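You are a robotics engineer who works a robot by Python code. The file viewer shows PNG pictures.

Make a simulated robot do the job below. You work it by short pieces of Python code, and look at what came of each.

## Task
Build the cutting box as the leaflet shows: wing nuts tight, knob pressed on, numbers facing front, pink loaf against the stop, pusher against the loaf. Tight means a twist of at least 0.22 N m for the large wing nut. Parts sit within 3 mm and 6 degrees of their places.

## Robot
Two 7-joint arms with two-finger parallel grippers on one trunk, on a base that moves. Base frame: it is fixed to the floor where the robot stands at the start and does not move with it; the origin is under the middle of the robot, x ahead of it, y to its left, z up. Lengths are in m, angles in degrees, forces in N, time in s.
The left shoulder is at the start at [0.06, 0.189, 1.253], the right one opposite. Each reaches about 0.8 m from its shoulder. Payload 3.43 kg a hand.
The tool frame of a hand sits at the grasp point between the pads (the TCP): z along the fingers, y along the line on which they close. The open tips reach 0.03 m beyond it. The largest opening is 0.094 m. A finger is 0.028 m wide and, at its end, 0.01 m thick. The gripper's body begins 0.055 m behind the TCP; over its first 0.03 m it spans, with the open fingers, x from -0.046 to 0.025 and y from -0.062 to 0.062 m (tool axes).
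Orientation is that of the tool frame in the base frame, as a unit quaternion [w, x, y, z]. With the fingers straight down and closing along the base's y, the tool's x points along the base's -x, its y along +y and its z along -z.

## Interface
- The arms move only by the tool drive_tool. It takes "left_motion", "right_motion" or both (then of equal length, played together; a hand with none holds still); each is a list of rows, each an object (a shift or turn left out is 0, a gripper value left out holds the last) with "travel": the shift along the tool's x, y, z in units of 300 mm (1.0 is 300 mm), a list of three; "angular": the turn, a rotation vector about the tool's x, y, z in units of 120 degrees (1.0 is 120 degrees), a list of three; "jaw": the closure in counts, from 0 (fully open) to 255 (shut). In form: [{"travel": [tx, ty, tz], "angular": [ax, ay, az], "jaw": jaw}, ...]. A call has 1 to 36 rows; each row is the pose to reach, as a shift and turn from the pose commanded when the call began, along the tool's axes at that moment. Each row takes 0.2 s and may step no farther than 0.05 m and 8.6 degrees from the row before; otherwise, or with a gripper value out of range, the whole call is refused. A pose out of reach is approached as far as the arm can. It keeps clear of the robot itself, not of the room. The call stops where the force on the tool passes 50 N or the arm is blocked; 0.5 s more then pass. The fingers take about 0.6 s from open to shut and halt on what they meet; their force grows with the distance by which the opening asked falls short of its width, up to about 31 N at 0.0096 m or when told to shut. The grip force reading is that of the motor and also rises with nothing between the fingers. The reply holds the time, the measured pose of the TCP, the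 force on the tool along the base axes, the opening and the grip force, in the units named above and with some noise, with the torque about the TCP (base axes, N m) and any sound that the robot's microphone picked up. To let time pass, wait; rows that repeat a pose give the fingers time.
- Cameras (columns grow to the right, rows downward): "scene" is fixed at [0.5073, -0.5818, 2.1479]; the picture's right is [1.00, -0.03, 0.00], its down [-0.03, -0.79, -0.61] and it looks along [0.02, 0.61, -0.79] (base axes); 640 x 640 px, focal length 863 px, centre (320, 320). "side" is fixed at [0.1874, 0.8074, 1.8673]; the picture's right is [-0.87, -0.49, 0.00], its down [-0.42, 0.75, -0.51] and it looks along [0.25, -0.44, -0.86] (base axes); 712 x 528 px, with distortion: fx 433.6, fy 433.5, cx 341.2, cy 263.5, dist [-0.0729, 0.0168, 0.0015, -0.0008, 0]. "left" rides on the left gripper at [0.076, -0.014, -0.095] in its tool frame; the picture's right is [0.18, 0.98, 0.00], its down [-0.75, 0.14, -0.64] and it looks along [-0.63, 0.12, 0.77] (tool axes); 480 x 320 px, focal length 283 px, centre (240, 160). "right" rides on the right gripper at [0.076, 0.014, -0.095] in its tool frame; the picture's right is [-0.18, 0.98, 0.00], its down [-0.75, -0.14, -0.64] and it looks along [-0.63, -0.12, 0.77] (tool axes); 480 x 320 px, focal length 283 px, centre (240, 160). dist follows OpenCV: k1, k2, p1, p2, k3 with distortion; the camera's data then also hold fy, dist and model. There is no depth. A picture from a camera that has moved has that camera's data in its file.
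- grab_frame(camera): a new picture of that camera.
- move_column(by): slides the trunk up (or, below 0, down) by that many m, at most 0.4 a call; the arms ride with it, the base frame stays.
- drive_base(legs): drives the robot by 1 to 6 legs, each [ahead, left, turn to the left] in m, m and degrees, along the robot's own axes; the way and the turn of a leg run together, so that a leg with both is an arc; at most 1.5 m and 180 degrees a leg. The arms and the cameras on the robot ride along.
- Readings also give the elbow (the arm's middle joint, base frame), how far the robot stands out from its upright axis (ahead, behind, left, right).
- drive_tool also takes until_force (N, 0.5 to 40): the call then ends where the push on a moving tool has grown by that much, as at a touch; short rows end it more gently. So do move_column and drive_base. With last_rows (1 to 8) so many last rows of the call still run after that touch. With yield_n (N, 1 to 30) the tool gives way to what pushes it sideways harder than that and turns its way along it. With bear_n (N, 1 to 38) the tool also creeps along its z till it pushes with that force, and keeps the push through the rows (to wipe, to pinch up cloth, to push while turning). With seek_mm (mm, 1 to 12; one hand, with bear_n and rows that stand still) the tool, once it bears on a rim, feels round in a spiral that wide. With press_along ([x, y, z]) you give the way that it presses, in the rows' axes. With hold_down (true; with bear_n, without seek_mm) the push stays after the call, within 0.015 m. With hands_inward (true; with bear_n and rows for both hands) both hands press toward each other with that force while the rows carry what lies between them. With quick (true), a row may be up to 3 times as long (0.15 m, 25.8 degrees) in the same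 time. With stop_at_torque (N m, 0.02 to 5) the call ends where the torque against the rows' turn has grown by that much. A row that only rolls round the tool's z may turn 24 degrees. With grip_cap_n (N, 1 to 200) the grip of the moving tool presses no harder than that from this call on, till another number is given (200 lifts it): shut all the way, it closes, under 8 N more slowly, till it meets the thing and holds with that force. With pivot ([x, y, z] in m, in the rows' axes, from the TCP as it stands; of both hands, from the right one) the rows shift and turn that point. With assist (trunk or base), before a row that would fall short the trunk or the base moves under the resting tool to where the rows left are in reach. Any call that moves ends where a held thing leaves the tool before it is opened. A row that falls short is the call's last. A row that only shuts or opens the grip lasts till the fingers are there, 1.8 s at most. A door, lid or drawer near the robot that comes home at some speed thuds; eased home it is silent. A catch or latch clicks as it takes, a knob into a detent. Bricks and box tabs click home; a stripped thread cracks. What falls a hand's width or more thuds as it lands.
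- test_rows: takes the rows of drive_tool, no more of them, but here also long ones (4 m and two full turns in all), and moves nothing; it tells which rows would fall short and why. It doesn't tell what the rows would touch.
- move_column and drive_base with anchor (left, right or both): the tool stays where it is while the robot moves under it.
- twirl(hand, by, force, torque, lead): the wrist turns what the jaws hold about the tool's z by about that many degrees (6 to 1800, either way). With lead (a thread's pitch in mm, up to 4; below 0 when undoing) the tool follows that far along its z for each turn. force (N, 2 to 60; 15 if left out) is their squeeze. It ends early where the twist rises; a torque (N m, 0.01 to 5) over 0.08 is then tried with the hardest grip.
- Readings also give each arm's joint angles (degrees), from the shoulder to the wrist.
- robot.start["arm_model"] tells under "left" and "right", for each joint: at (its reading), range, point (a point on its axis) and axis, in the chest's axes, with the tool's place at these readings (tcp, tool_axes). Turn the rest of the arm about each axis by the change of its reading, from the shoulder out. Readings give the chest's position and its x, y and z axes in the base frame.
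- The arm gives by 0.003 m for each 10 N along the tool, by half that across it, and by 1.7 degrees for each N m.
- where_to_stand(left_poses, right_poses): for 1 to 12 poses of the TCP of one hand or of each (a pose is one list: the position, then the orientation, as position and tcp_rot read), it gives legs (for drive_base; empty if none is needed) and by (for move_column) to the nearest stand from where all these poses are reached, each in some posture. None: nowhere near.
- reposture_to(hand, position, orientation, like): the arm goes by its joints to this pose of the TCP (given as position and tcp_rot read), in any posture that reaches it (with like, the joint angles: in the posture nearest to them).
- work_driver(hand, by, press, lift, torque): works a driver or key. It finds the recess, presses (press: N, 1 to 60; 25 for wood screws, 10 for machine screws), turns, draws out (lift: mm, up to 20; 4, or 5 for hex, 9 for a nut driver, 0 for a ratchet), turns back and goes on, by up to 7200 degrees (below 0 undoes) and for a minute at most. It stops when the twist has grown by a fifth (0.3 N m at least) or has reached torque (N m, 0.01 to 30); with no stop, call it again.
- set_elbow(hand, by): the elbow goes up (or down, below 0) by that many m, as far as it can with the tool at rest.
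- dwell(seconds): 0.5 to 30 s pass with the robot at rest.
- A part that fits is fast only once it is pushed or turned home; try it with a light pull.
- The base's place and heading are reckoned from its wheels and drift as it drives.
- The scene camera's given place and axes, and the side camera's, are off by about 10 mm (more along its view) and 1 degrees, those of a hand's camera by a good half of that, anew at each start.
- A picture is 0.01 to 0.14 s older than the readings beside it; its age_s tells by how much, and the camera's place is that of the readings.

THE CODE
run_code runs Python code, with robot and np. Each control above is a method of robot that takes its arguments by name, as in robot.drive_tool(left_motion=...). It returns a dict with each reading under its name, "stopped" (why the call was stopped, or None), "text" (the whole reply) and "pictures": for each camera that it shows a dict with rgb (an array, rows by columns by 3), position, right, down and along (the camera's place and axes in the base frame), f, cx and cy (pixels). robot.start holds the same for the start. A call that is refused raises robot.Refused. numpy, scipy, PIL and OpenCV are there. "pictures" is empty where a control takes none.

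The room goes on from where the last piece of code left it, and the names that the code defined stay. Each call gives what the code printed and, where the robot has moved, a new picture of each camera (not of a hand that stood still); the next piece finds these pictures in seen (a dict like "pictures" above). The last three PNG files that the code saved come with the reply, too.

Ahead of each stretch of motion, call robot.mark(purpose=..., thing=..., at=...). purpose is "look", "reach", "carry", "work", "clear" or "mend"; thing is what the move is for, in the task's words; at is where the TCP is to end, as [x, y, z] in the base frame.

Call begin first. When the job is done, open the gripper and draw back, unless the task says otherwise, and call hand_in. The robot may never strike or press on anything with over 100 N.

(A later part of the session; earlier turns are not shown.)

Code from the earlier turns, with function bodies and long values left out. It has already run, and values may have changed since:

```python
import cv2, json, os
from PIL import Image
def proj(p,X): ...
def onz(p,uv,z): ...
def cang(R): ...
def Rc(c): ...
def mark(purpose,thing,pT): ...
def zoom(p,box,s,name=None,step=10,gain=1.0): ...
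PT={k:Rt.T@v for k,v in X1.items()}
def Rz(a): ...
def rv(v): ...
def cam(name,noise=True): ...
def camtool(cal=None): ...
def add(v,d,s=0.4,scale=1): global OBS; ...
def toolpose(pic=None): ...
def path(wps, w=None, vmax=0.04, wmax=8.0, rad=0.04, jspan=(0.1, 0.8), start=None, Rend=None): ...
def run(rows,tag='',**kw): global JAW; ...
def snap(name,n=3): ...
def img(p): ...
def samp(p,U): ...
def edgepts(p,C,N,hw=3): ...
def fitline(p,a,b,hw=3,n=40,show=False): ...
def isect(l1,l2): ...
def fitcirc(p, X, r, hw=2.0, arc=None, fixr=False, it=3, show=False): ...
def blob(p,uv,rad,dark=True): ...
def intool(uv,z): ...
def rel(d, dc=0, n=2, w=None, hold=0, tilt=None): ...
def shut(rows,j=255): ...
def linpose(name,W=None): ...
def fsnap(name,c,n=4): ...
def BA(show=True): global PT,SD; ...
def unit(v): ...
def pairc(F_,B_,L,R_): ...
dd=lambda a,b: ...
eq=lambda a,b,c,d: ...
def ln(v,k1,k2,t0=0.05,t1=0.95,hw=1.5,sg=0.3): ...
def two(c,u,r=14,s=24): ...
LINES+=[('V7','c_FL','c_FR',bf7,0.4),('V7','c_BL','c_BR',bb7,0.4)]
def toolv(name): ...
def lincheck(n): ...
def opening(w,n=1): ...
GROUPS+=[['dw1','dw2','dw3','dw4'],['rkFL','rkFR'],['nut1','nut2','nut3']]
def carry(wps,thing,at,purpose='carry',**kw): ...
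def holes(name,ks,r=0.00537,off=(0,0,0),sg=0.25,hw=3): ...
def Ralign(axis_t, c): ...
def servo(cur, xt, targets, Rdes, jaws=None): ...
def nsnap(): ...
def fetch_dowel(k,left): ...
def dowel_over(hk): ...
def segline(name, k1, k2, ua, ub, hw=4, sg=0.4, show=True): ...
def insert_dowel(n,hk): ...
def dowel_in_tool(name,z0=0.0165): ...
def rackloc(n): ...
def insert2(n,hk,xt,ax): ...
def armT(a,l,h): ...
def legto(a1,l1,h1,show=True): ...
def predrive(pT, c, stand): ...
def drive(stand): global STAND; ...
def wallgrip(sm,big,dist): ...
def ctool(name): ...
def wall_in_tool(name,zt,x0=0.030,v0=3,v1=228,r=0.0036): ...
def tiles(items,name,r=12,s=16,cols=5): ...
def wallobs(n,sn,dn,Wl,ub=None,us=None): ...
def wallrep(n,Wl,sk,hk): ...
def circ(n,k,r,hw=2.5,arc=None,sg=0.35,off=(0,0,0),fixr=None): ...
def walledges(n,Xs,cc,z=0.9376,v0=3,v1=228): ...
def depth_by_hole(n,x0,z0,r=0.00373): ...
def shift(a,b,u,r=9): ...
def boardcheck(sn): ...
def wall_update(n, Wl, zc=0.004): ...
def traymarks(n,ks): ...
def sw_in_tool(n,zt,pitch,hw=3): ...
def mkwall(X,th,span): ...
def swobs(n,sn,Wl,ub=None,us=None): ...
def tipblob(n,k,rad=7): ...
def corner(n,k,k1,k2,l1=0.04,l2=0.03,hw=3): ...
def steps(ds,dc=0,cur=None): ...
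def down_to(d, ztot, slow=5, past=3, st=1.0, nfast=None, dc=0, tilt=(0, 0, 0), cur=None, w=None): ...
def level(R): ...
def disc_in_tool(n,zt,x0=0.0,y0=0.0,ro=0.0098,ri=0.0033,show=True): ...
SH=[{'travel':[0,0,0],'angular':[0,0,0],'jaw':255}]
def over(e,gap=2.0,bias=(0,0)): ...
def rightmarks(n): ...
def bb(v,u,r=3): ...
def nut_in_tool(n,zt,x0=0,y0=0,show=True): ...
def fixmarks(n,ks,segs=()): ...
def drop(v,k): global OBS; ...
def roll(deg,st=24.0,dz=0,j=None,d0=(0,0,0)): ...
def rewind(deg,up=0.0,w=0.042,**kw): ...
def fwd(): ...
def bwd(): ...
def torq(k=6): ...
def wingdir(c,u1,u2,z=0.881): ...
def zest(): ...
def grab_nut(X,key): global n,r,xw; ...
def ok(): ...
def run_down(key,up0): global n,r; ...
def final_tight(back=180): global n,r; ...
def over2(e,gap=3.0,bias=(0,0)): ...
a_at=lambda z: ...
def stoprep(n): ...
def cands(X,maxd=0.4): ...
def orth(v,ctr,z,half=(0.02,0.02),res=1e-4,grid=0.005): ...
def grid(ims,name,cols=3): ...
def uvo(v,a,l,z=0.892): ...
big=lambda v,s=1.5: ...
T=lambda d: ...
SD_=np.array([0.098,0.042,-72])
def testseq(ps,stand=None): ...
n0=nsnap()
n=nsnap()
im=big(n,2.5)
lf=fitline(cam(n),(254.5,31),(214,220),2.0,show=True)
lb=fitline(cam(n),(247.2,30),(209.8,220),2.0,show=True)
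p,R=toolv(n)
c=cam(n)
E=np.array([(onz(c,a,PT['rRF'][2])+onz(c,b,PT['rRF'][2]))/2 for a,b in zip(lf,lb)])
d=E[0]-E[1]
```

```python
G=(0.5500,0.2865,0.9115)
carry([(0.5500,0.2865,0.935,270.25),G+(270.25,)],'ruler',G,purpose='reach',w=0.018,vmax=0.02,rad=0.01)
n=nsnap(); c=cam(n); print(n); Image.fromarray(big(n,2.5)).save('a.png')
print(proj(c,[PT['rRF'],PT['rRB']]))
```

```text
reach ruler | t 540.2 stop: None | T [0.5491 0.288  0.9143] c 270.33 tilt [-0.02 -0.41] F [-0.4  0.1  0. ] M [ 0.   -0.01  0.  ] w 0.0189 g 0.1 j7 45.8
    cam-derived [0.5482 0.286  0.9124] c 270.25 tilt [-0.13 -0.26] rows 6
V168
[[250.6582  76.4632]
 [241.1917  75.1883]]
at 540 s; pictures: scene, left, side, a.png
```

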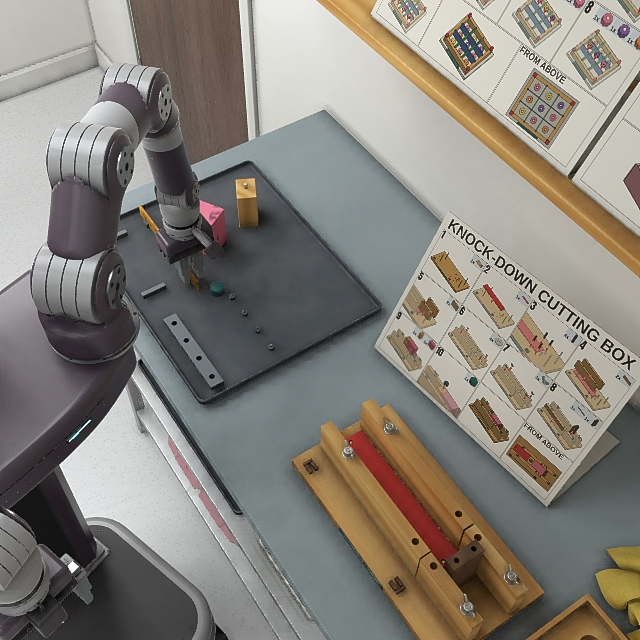

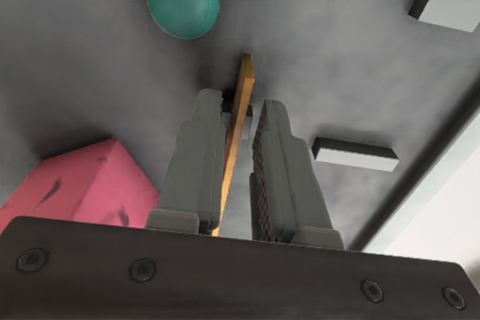

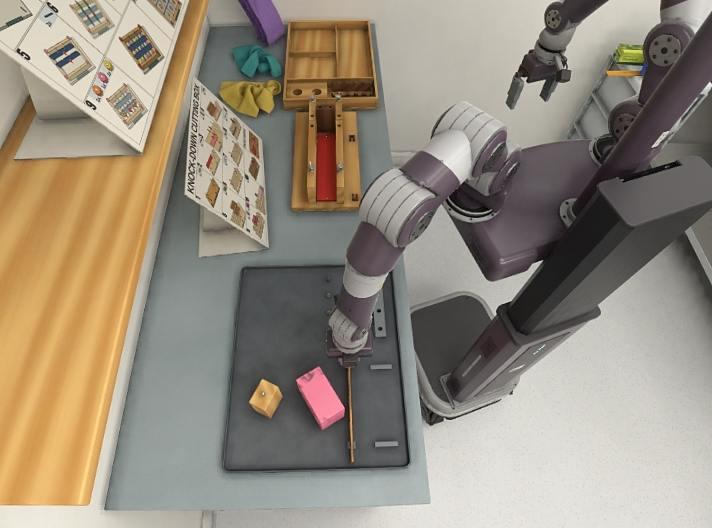

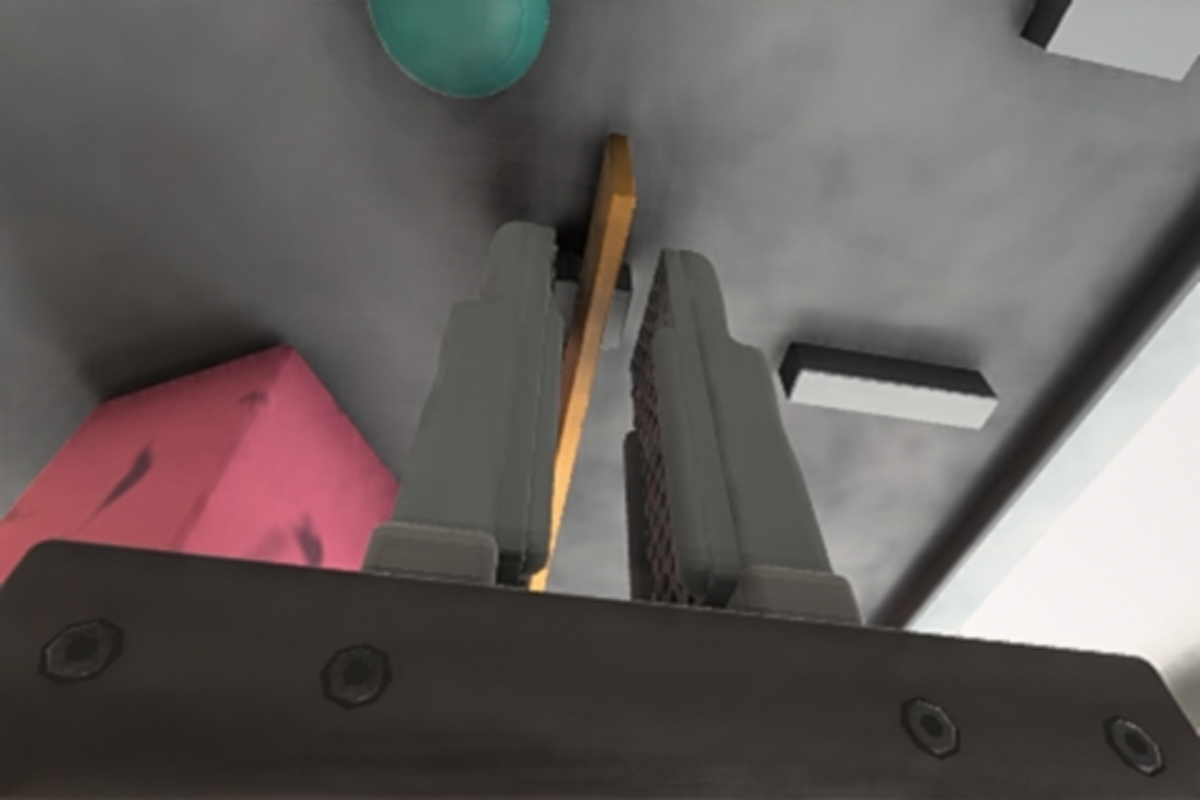

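```python
tiles([(n,(249,78)),(n,(247,56))],'a.png',r=14,s=16,cols=2)
lf=fitline(cam(n),(254,82),(222,222),2.0,show=True); print(lf)
PT['knob']=np.array([0.5803,0.2393,0.8797])
for v in('V60','V92'): circ(v,'knob',0.0138,hw=3,sg=0.5)
```

```text
line mad 0.17 g 28.4
(array([253.7177,  81.9335]), array([220.7859, 221.714 ]))
circ [0.5803 0.2395 0.8797] d 27.58 mm mad 0.08 mm
circ [0.5803 0.2393 0.8797] d 27.61 mm mad 0.07 mm
at 540 s; pictures: a.png
```

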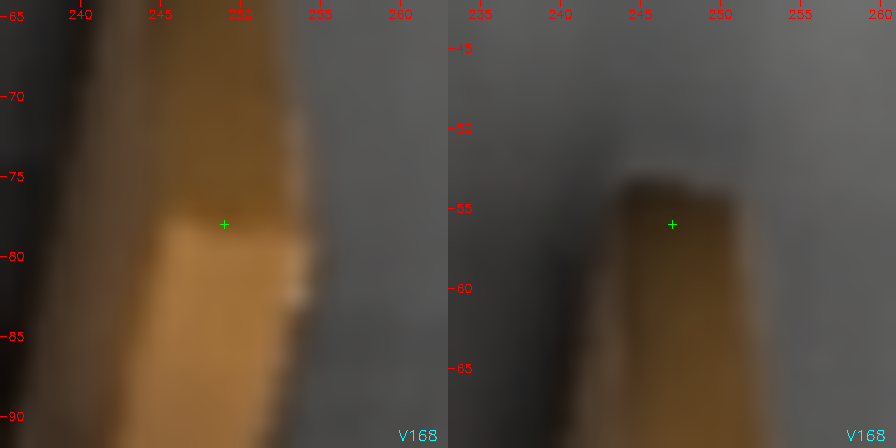

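```python
add(n,{'rRF':(254.6,79.0),'rRB':(245.1,77.7)},0.4); LINES.append((n,'rRF','rLF',lf,0.4)); BA(show=False)
p,R=toolv(n); print(p,cang(R))
mR=(PT['rRF']+PT['rRB'])/2; mL=(PT['rLF']+PT['rLB'])/2
print('ends in tool',((mR-p)@R*1e3).round(2),((mL-p)@R*1e3).round(2))
e=((mR-p)@R)
if abs(e[1])<0.001 and e[2]>0.0178 and e[2]<0.021:
    mark('reach','ruler',p); run(SH,'shut'); n=nsnap(); Image.fromarray(big(n,2.5)).save('a.png')
```

```text
[0.5499 0.2854 0.9122] 270.23794160653404
ends in tool [26.47 -0.17 19.63] [-223.12   -0.08   18.45]
shut | t 540.7 stop: None | T [0.5505 0.2876 0.9142] c 270.33 tilt [-0.18 -0.37] F [ 0.2 -0.3 -1.4] M [0. 0. 0.] w 0.0029 g 31.3 j7 45.9
    cam-derived [0.5496 0.2855 0.9124] c 270.24 tilt [-0.17 -0.3 ] rows 1
at 541 s; pictures: scene, left, side, a.png
```

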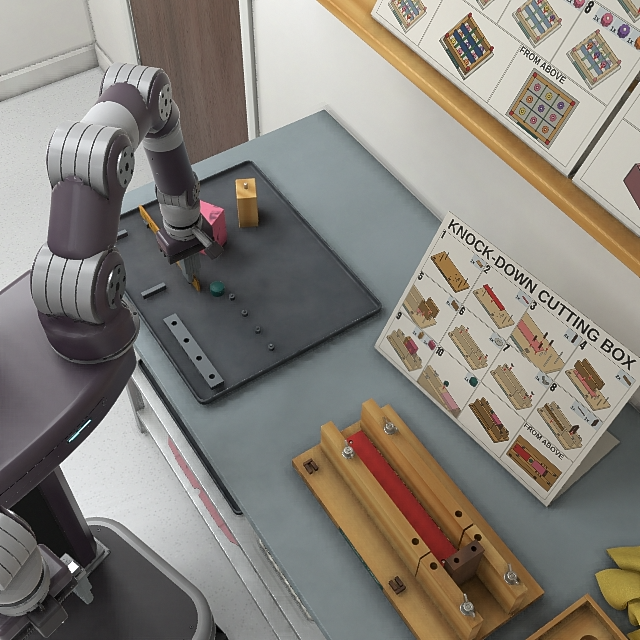

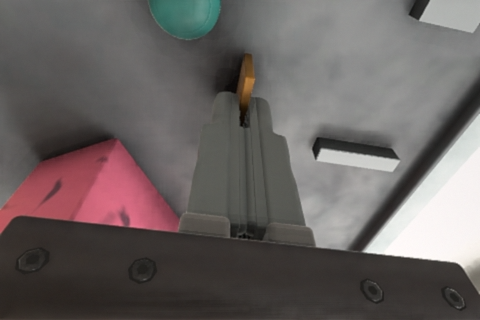

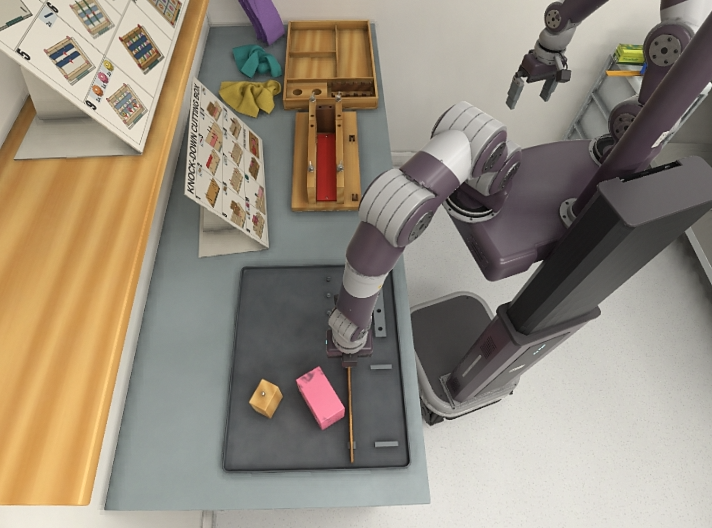

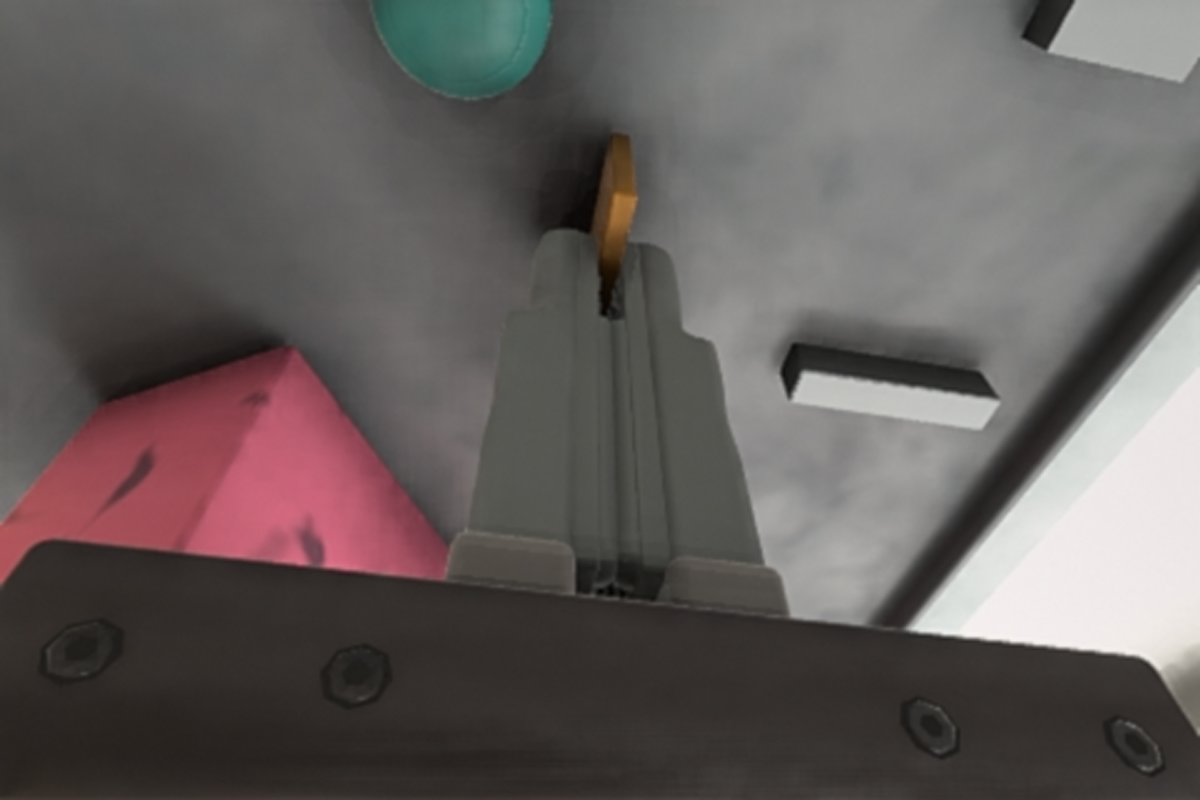

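```python
fsnap('D169','side',8); fsnap('S169','scene',8)
tiles([('D167',(352,448)),('D169',(352,448)),('S167',(146,217)),('S169',(146,217))],'a.png',r=22,s=14,cols=2)
tiles([('V168',(249,70)),(n,(249,70))],'b.png',r=24,s=14,cols=2)
```

```text
at 541 s; pictures: a.png, b.png
```

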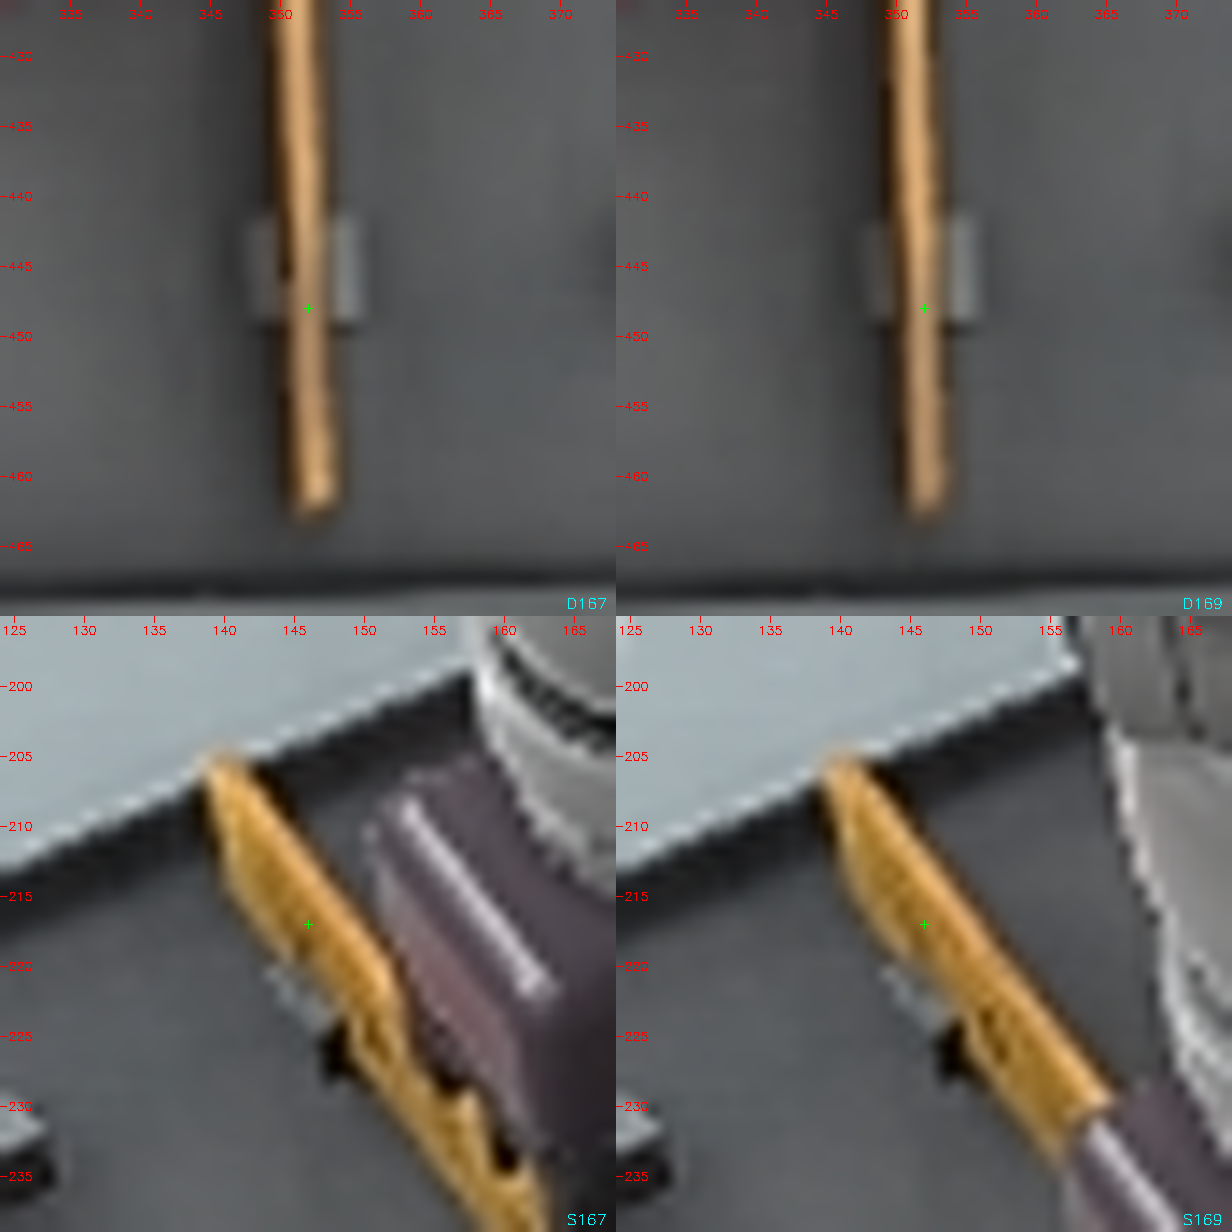

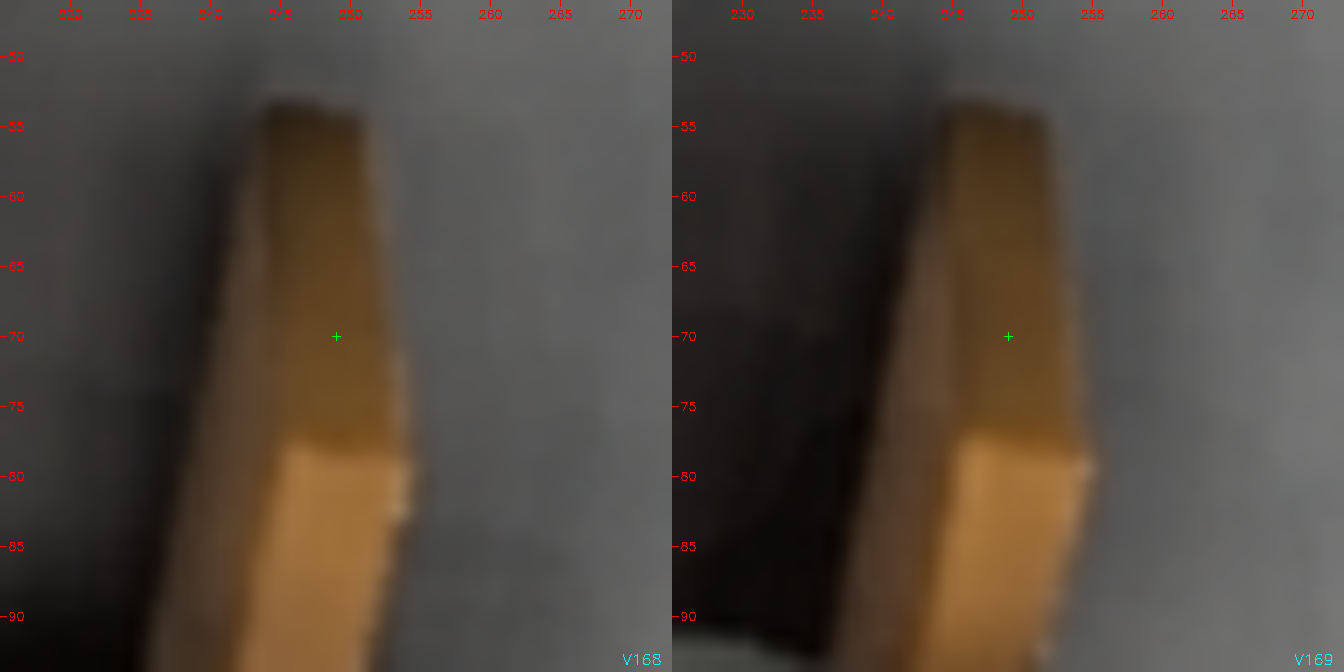

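```python
RXT=np.array([0.0266,0,0.0490])
Rp=Rc(270.2)@rv(np.radians([0,-3,0])); Xh=np.array([0.5184,-0.4315,0.905]); ph=Xh-Rp@RXT; print(ph,(ph+Rp@[-0.2234,0,0.049]))
carry([(0.5495,0.2855,0.965,None),(0.525,0.18,1.0,270.2),(0.525,0.0,1.005,None),(0.505,-0.2,1.005,None),(0.512,ph[1]+0.01,0.99,None),tuple(ph)+(270.2,)],'ruler',(0.5184,-0.408,0.931),Rend=np.radians([0,-3,0]),rad=0.035,vmax=0.034)
n=nsnap(); fsnap('D170','side',8); fsnap('S170','scene',8); print(n); Image.fromarray(big(n,2.5)).save('a.png')
zoom(cam('D170'),(320,110,380,220),10,'b.png'); zoom(cam('S170'),(285,435,430,620),6,'c.png')
```

```text
[ 0.5183 -0.4075  0.9553] [ 0.5175 -0.1818  0.9181]
carry ruler | t 546.8 stop: None | T [ 0.5189 -0.4044  0.9527] c 270.53 tilt [0.03 3.08] F [-0.1  0.   0.1] M [-0.02 -0.01  0.02] w 0.0029 g 31.2 j7 155.6
    cam-derived [ 0.5198 -0.4053  0.9521] c 270.51 tilt [-0.02  3.09] rows 25
V170
at 547 s; pictures: scene, left, side, a.png, b.png, c.png
```

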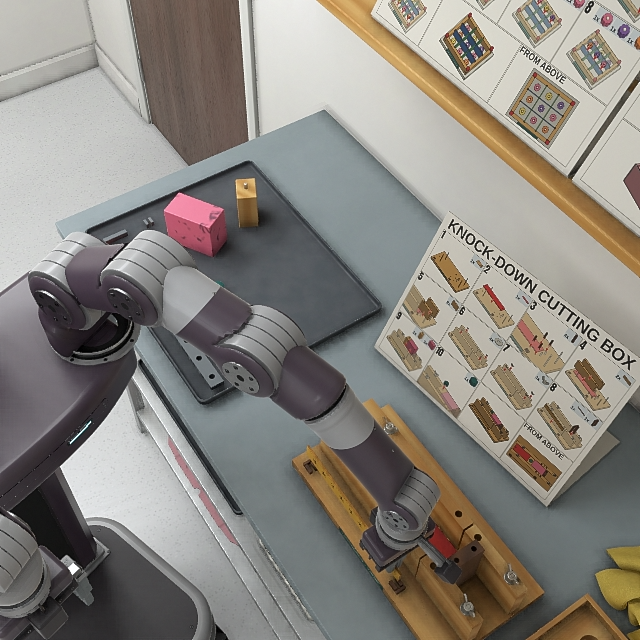

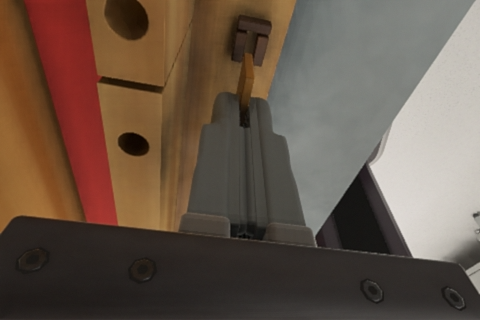

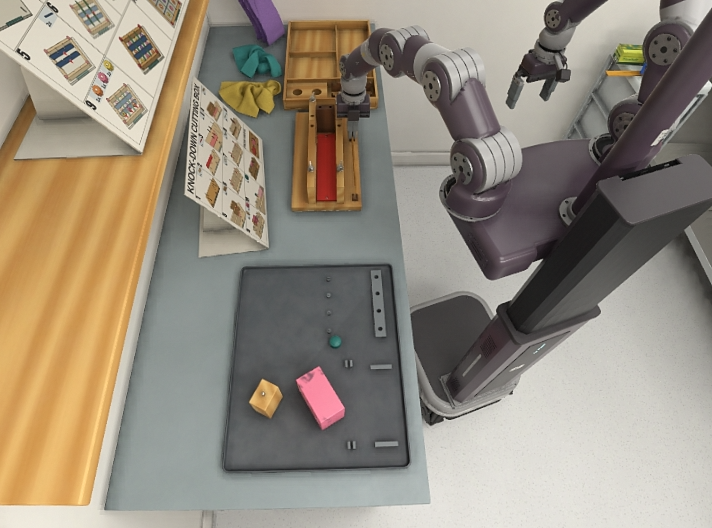

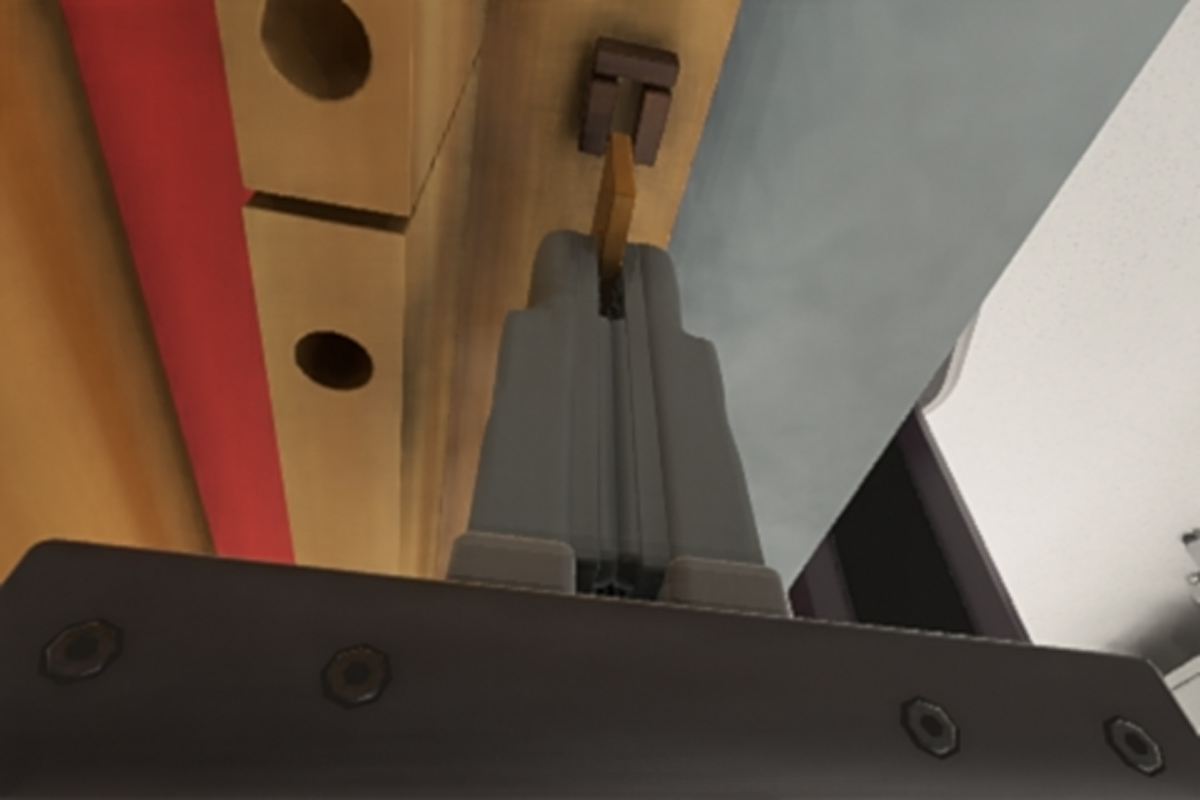

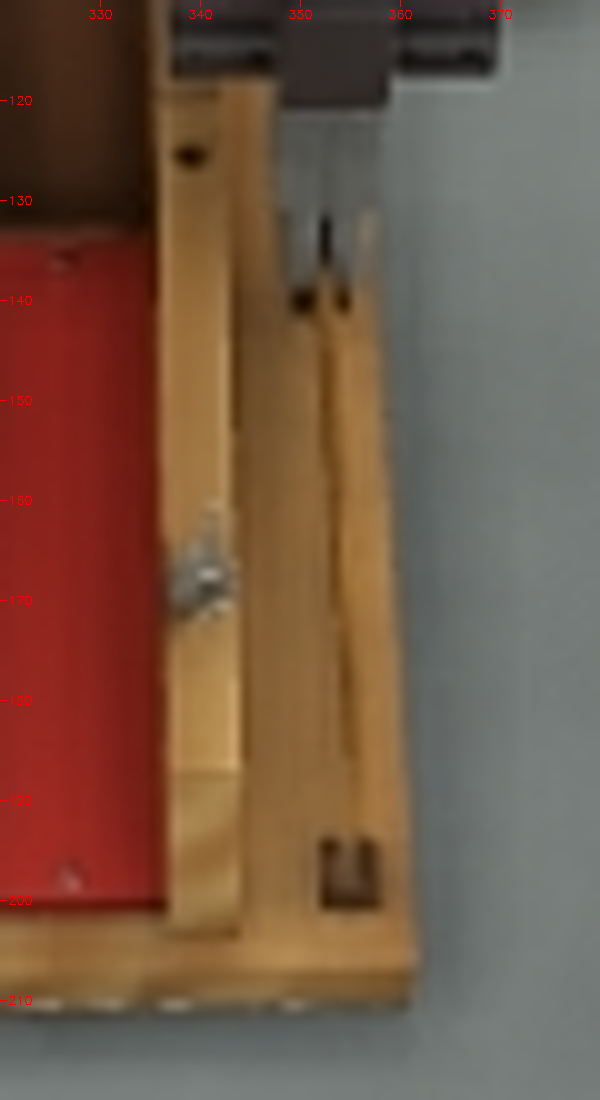

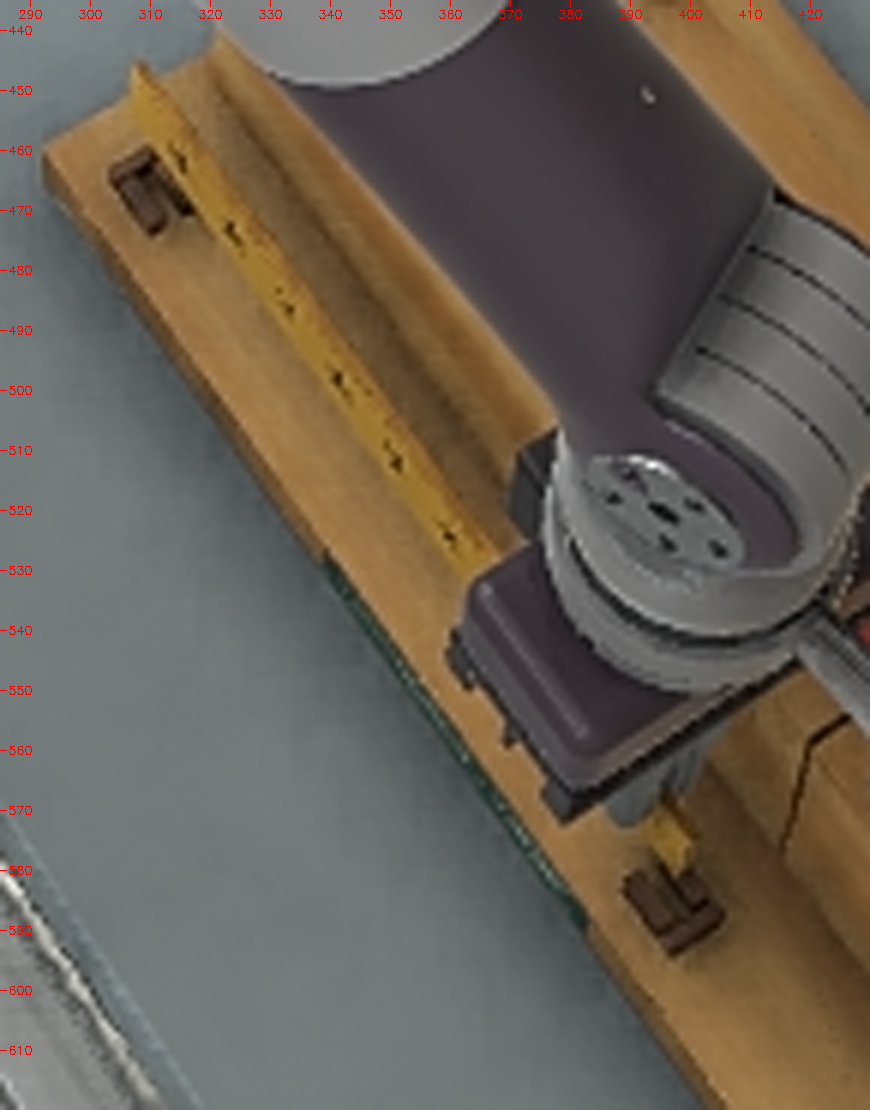

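```python
print([ (l[0],l[1],l[2]) for l in LINES][-12:]); print({k:PT[k] for k in('c_FL','c_FR','c_BL','c_BR','XF','WF')})
c=cam(n); print(proj(c,[PT['XF'],PT['WF']]))
tiles([(n,(252,42)),('V17',(318,45))],'a.png',r=36,s=11,cols=2)
```

```text
[('V118', 'c_BL', 'c_BR'), ('V132', 'c_BL', 'c_BR'), ('V132', 'c_BL', 'c_FL'), ('V133', 'c_BL', 'c_BR'), ('V133', 'c_BL', 'c_FL'), ('V147', 'c_BL', 'c_BR'), ('V147', 'c_FL', 'c_FR'), ('V148', 'c_BL', 'c_BR'), ('V148', 'c_FL', 'c_FR'), ('V167', 'rRF', 'rLF'), ('V167', 'rRB', 'rLB'), ('V168', 'rRF', 'rLF')]
{'c_FL': array([ 0.5006, -0.1595,  0.882 ]), 'c_FR': array([ 0.5   , -0.5589,  0.8822]), 'c_BL': array([ 0.7002, -0.1599,  0.8822]), 'c_BR': array([ 0.6998, -0.5592,  0.8824]), 'XF': array([ 0.5588, -0.4538,  0.9571]), 'WF': array([ 0.5591, -0.4092,  0.9572])}
[[129.4386  17.7956]
 [135.6497 144.6059]]
at 547 s; pictures: a.png
```

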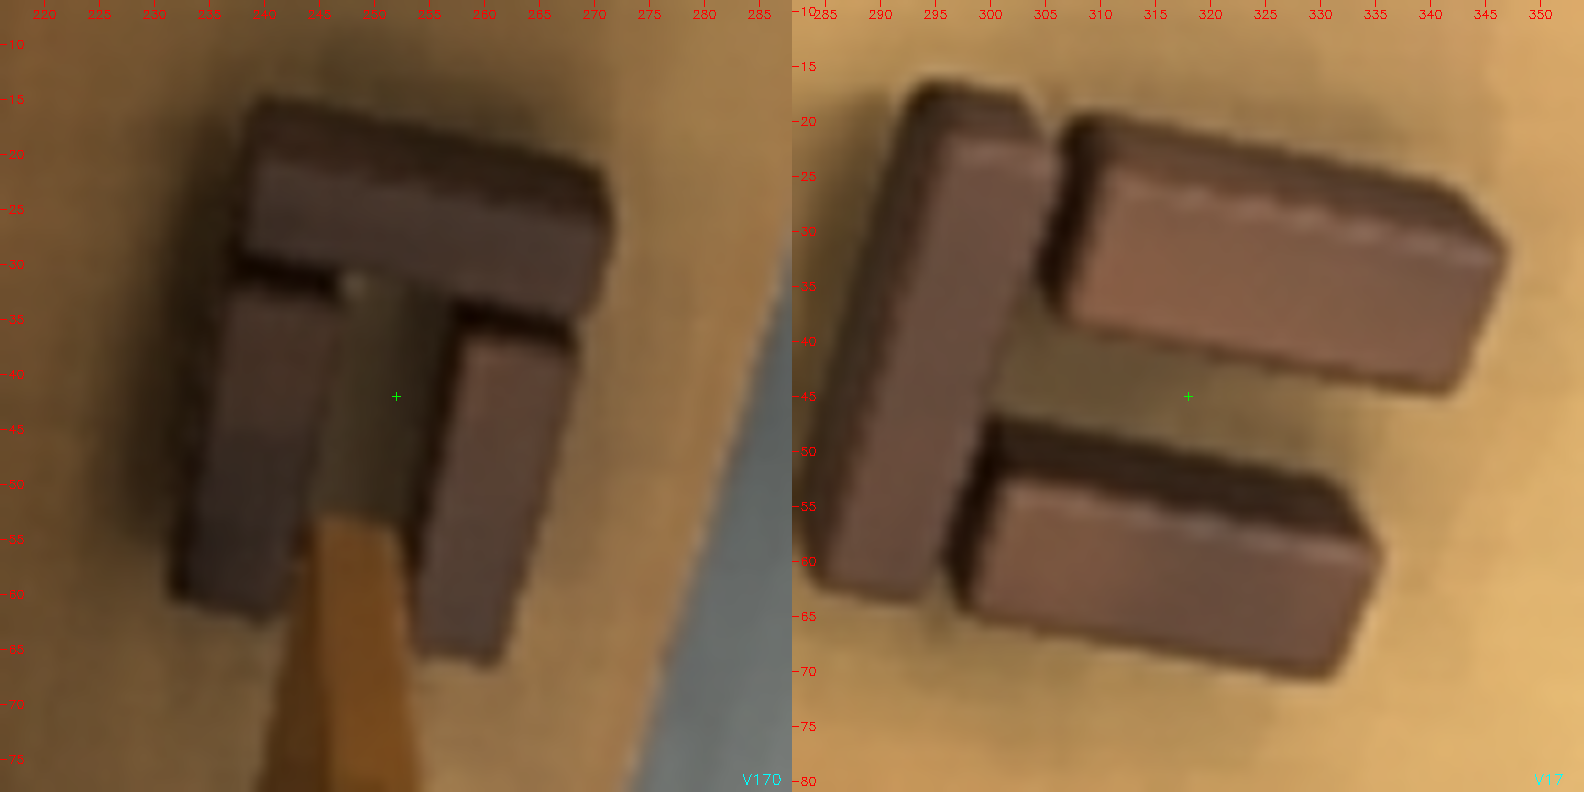

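```python
PT['kF']=np.array([0.510,-0.4185,0.890]);PT['kB']=np.array([0.5267,-0.4185,0.890]);PT['kFi']=np.array([0.5155,-0.4185,0.890]); GROUPS.append(['kF','kB','kFi'])
add('V17',{'kF':(347.3,31.2),'kB':(330.9,71.3),'kFi':(341.9,45.2)},0.4); add(n,{'kF':(261.3,66.7),'kB':(230.9,60.7),'kFi':(253.2,65.4)},0.4)
add('V33',{'kB':uvo('V33',528.2,-415.3)},0.6); add('V83',{'kB':uvo('V83',527.3,-420.9)},0.6); add('V13',{'kB':uvo('V13',526.1,-418.6)},0.6)
circ(n,'WF',0.0054,hw=4); circ(n,'XF',0.0054,hw=4,arc=(20,160))
l=fitline(cam(n),(296,3),(267.5,96),3,show=True); LINES.append((n,'c_FL','c_FR',l,0.3))
BA()
print({k:PT[k] for k in('kF','kB','kFi')})
ct=camtool()
def rulerend():
    # near end in the tool frame, from the picture
    return
for uv,z in(((244.6,52.6),0.049),((251.9,53.9),0.049),((245.5,77.0),0.0196),((255.2,78.6),0.0196)): print((onz(ct,uv,z)*1e3).round(2))
p,R=toolv(n); print(p,cang(R),np.degrees(R[:2,2]))
print('corner',p+R@RXT)
grid([orth(n,(0.519,-0.428),0.890),orth('V17',(0.519,-0.428),0.890)],'a.png',cols=2)
tiles([('V169',(249,68)),(n,(249,68))],'b.png',r=20,s=18,cols=2)
```

```text
circ [ 0.5598 -0.409   0.9572] d 11.29 mm mad 0.04 mm
circ [ 0.5593 -0.4532  0.9571] d 10.80 mm mad 0.05 mm
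line mad 0.1 g 15.4
left [-0.5 -1.   6.3] [ 0.14  0.54 -0.03] +- [0.1 0.3 0.4] [0.04 0.03 0.03] tip [-0.2  0.6 -0.5] 1.0 cam [ 0.0727 -0.0139 -0.0895]
drift {6: array([-0.85, 10.78,  1.7 ]), 7: array([-1.76, 11.19,  1.78])}
V168 [ 0.81 -0.19 -0.18] [-0.006 -0.02  -0.005]
V170 [-0.04 -0.18 -0.33] [ 0.039 -0.066 -0.008]
  bad L0 [('nut2', array([-1.4,  0.7]))]
  bad V1 [('c_FL', array([-1.3, -0.1])), ('h_FL', array([1.3, 0.4]))]
  bad V92 [('rdw2', array([0.5, 2.3]))]
  bad V162 [('sBRt', array([-0.1,  1. ]))]
{'kF': array([ 0.5096, -0.4187,  0.8895]), 'kB': array([ 0.5265, -0.4185,  0.8895]), 'kFi': array([ 0.5148, -0.4186,  0.8897])}
[26.36 -1.73 49.  ]
[26.41  1.88 49.  ]
[26.71 -1.99 19.6 ]
[26.78  2.01 19.6 ]
[ 0.5194 -0.4056  0.9518] 270.468667764887 [0.048 3.129]
corner [ 0.5197 -0.4294  0.9015]
at 547 s; pictures: a.png, b.png
```

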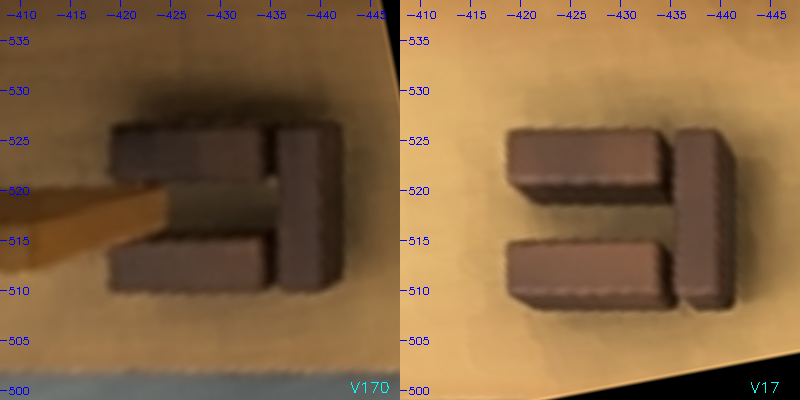

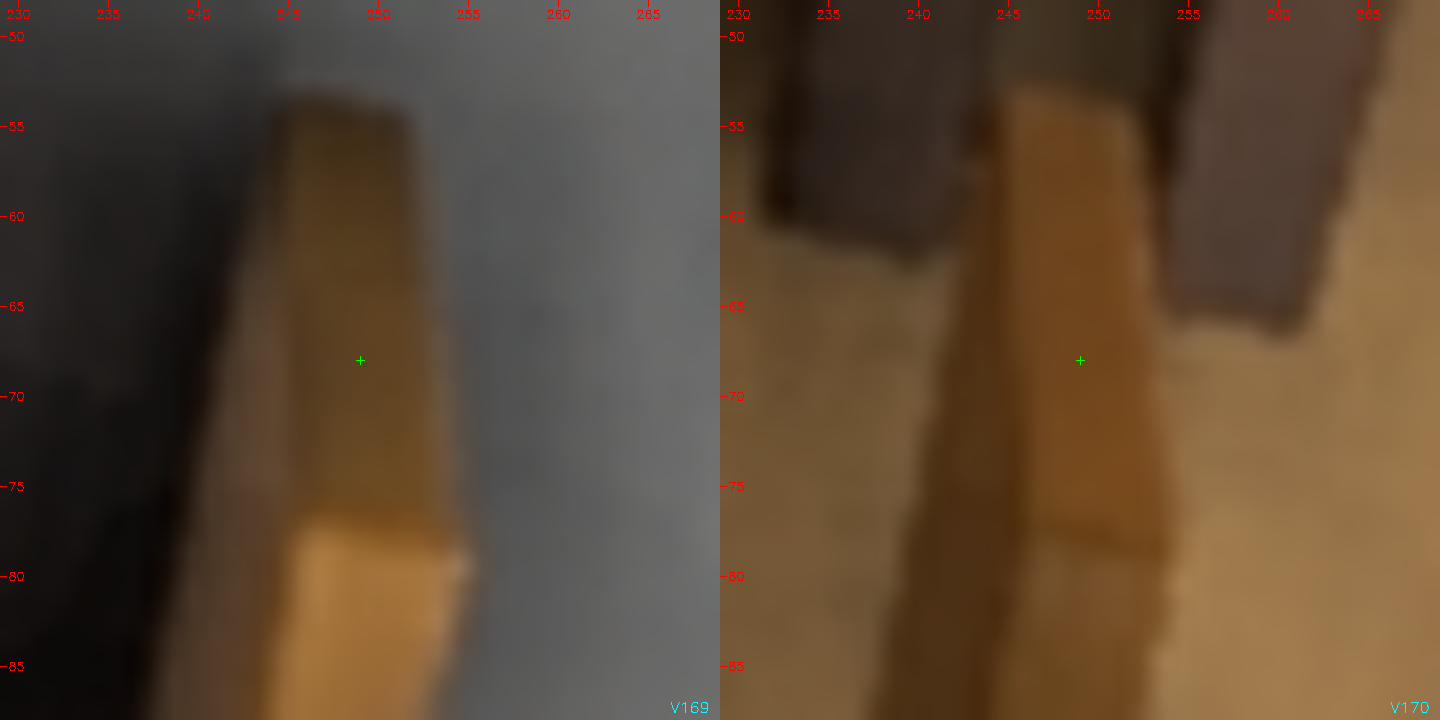

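```python
def rbox(p,R,yaw=0,pitch=0):
    Q=np.array([[x,y,z+(0 if x>0 else -0.0011)] for x in(0.0266,-0.2234) for y in(-0.002,0.002) for z in(0.0196,0.049)])
    g=np.array([0,0,0.025]); Q=(Q-g)@(Rz(np.radians(yaw))@rv(np.radians([0,pitch,0]))).T+g
    return p+Q@R.T
ED=[(0,1),(0,2),(1,3),(2,3),(4,5),(4,6),(5,7),(6,7),(0,4),(1,5),(2,6),(3,7)]
def over_(cn,box,s,Q,ref=None,gain=3):
    c=cam(cn)
    if ref: c=dict(c); c['rgb']=np.clip((cam(cn)['rgb'].astype(float)-cam(ref)['rgb'])*gain+128,0,255).astype(np.uint8)
    im=zoom(c,box,s); U=(proj(c,Q)-box[:2])*s
    for i,j in ED: cv2.line(im,tuple((U[i]*16).astype(int)),tuple((U[j]*16).astype(int)),(0,255,255),1,cv2.LINE_AA,4)
    for X in [(0.5187+sa*0.0084,l,0.8897) for sa in(-1,1) for l in(-0.2005,-0.179)]+[(0.5181+sa*0.0084,l,0.8897) for sa in(-1,1) for l in(-0.4185,-0.440)]:
        u=(proj(c,X)[0]-box[:2])*s; cv2.drawMarker(im,(int(u[0]),int(u[1])),(0,255,0),0,7,1)
    return im
Q=rbox(p,R)
Image.fromarray(np.hstack([over_('D170',(340,130,368,208),14,Q),over_('D170',(340,130,368,208),14,Q,'D169'),over_('D169',(340,130,368,208),14,Q)])).save('a.png')
Image.fromarray(np.hstack([over_('S170',(298,440,338,490),16,Q),over_('S170',(380,560,420,610),16,Q)])).save('b.png')
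```

```text
at 547 s; pictures: a.png, b.png
```

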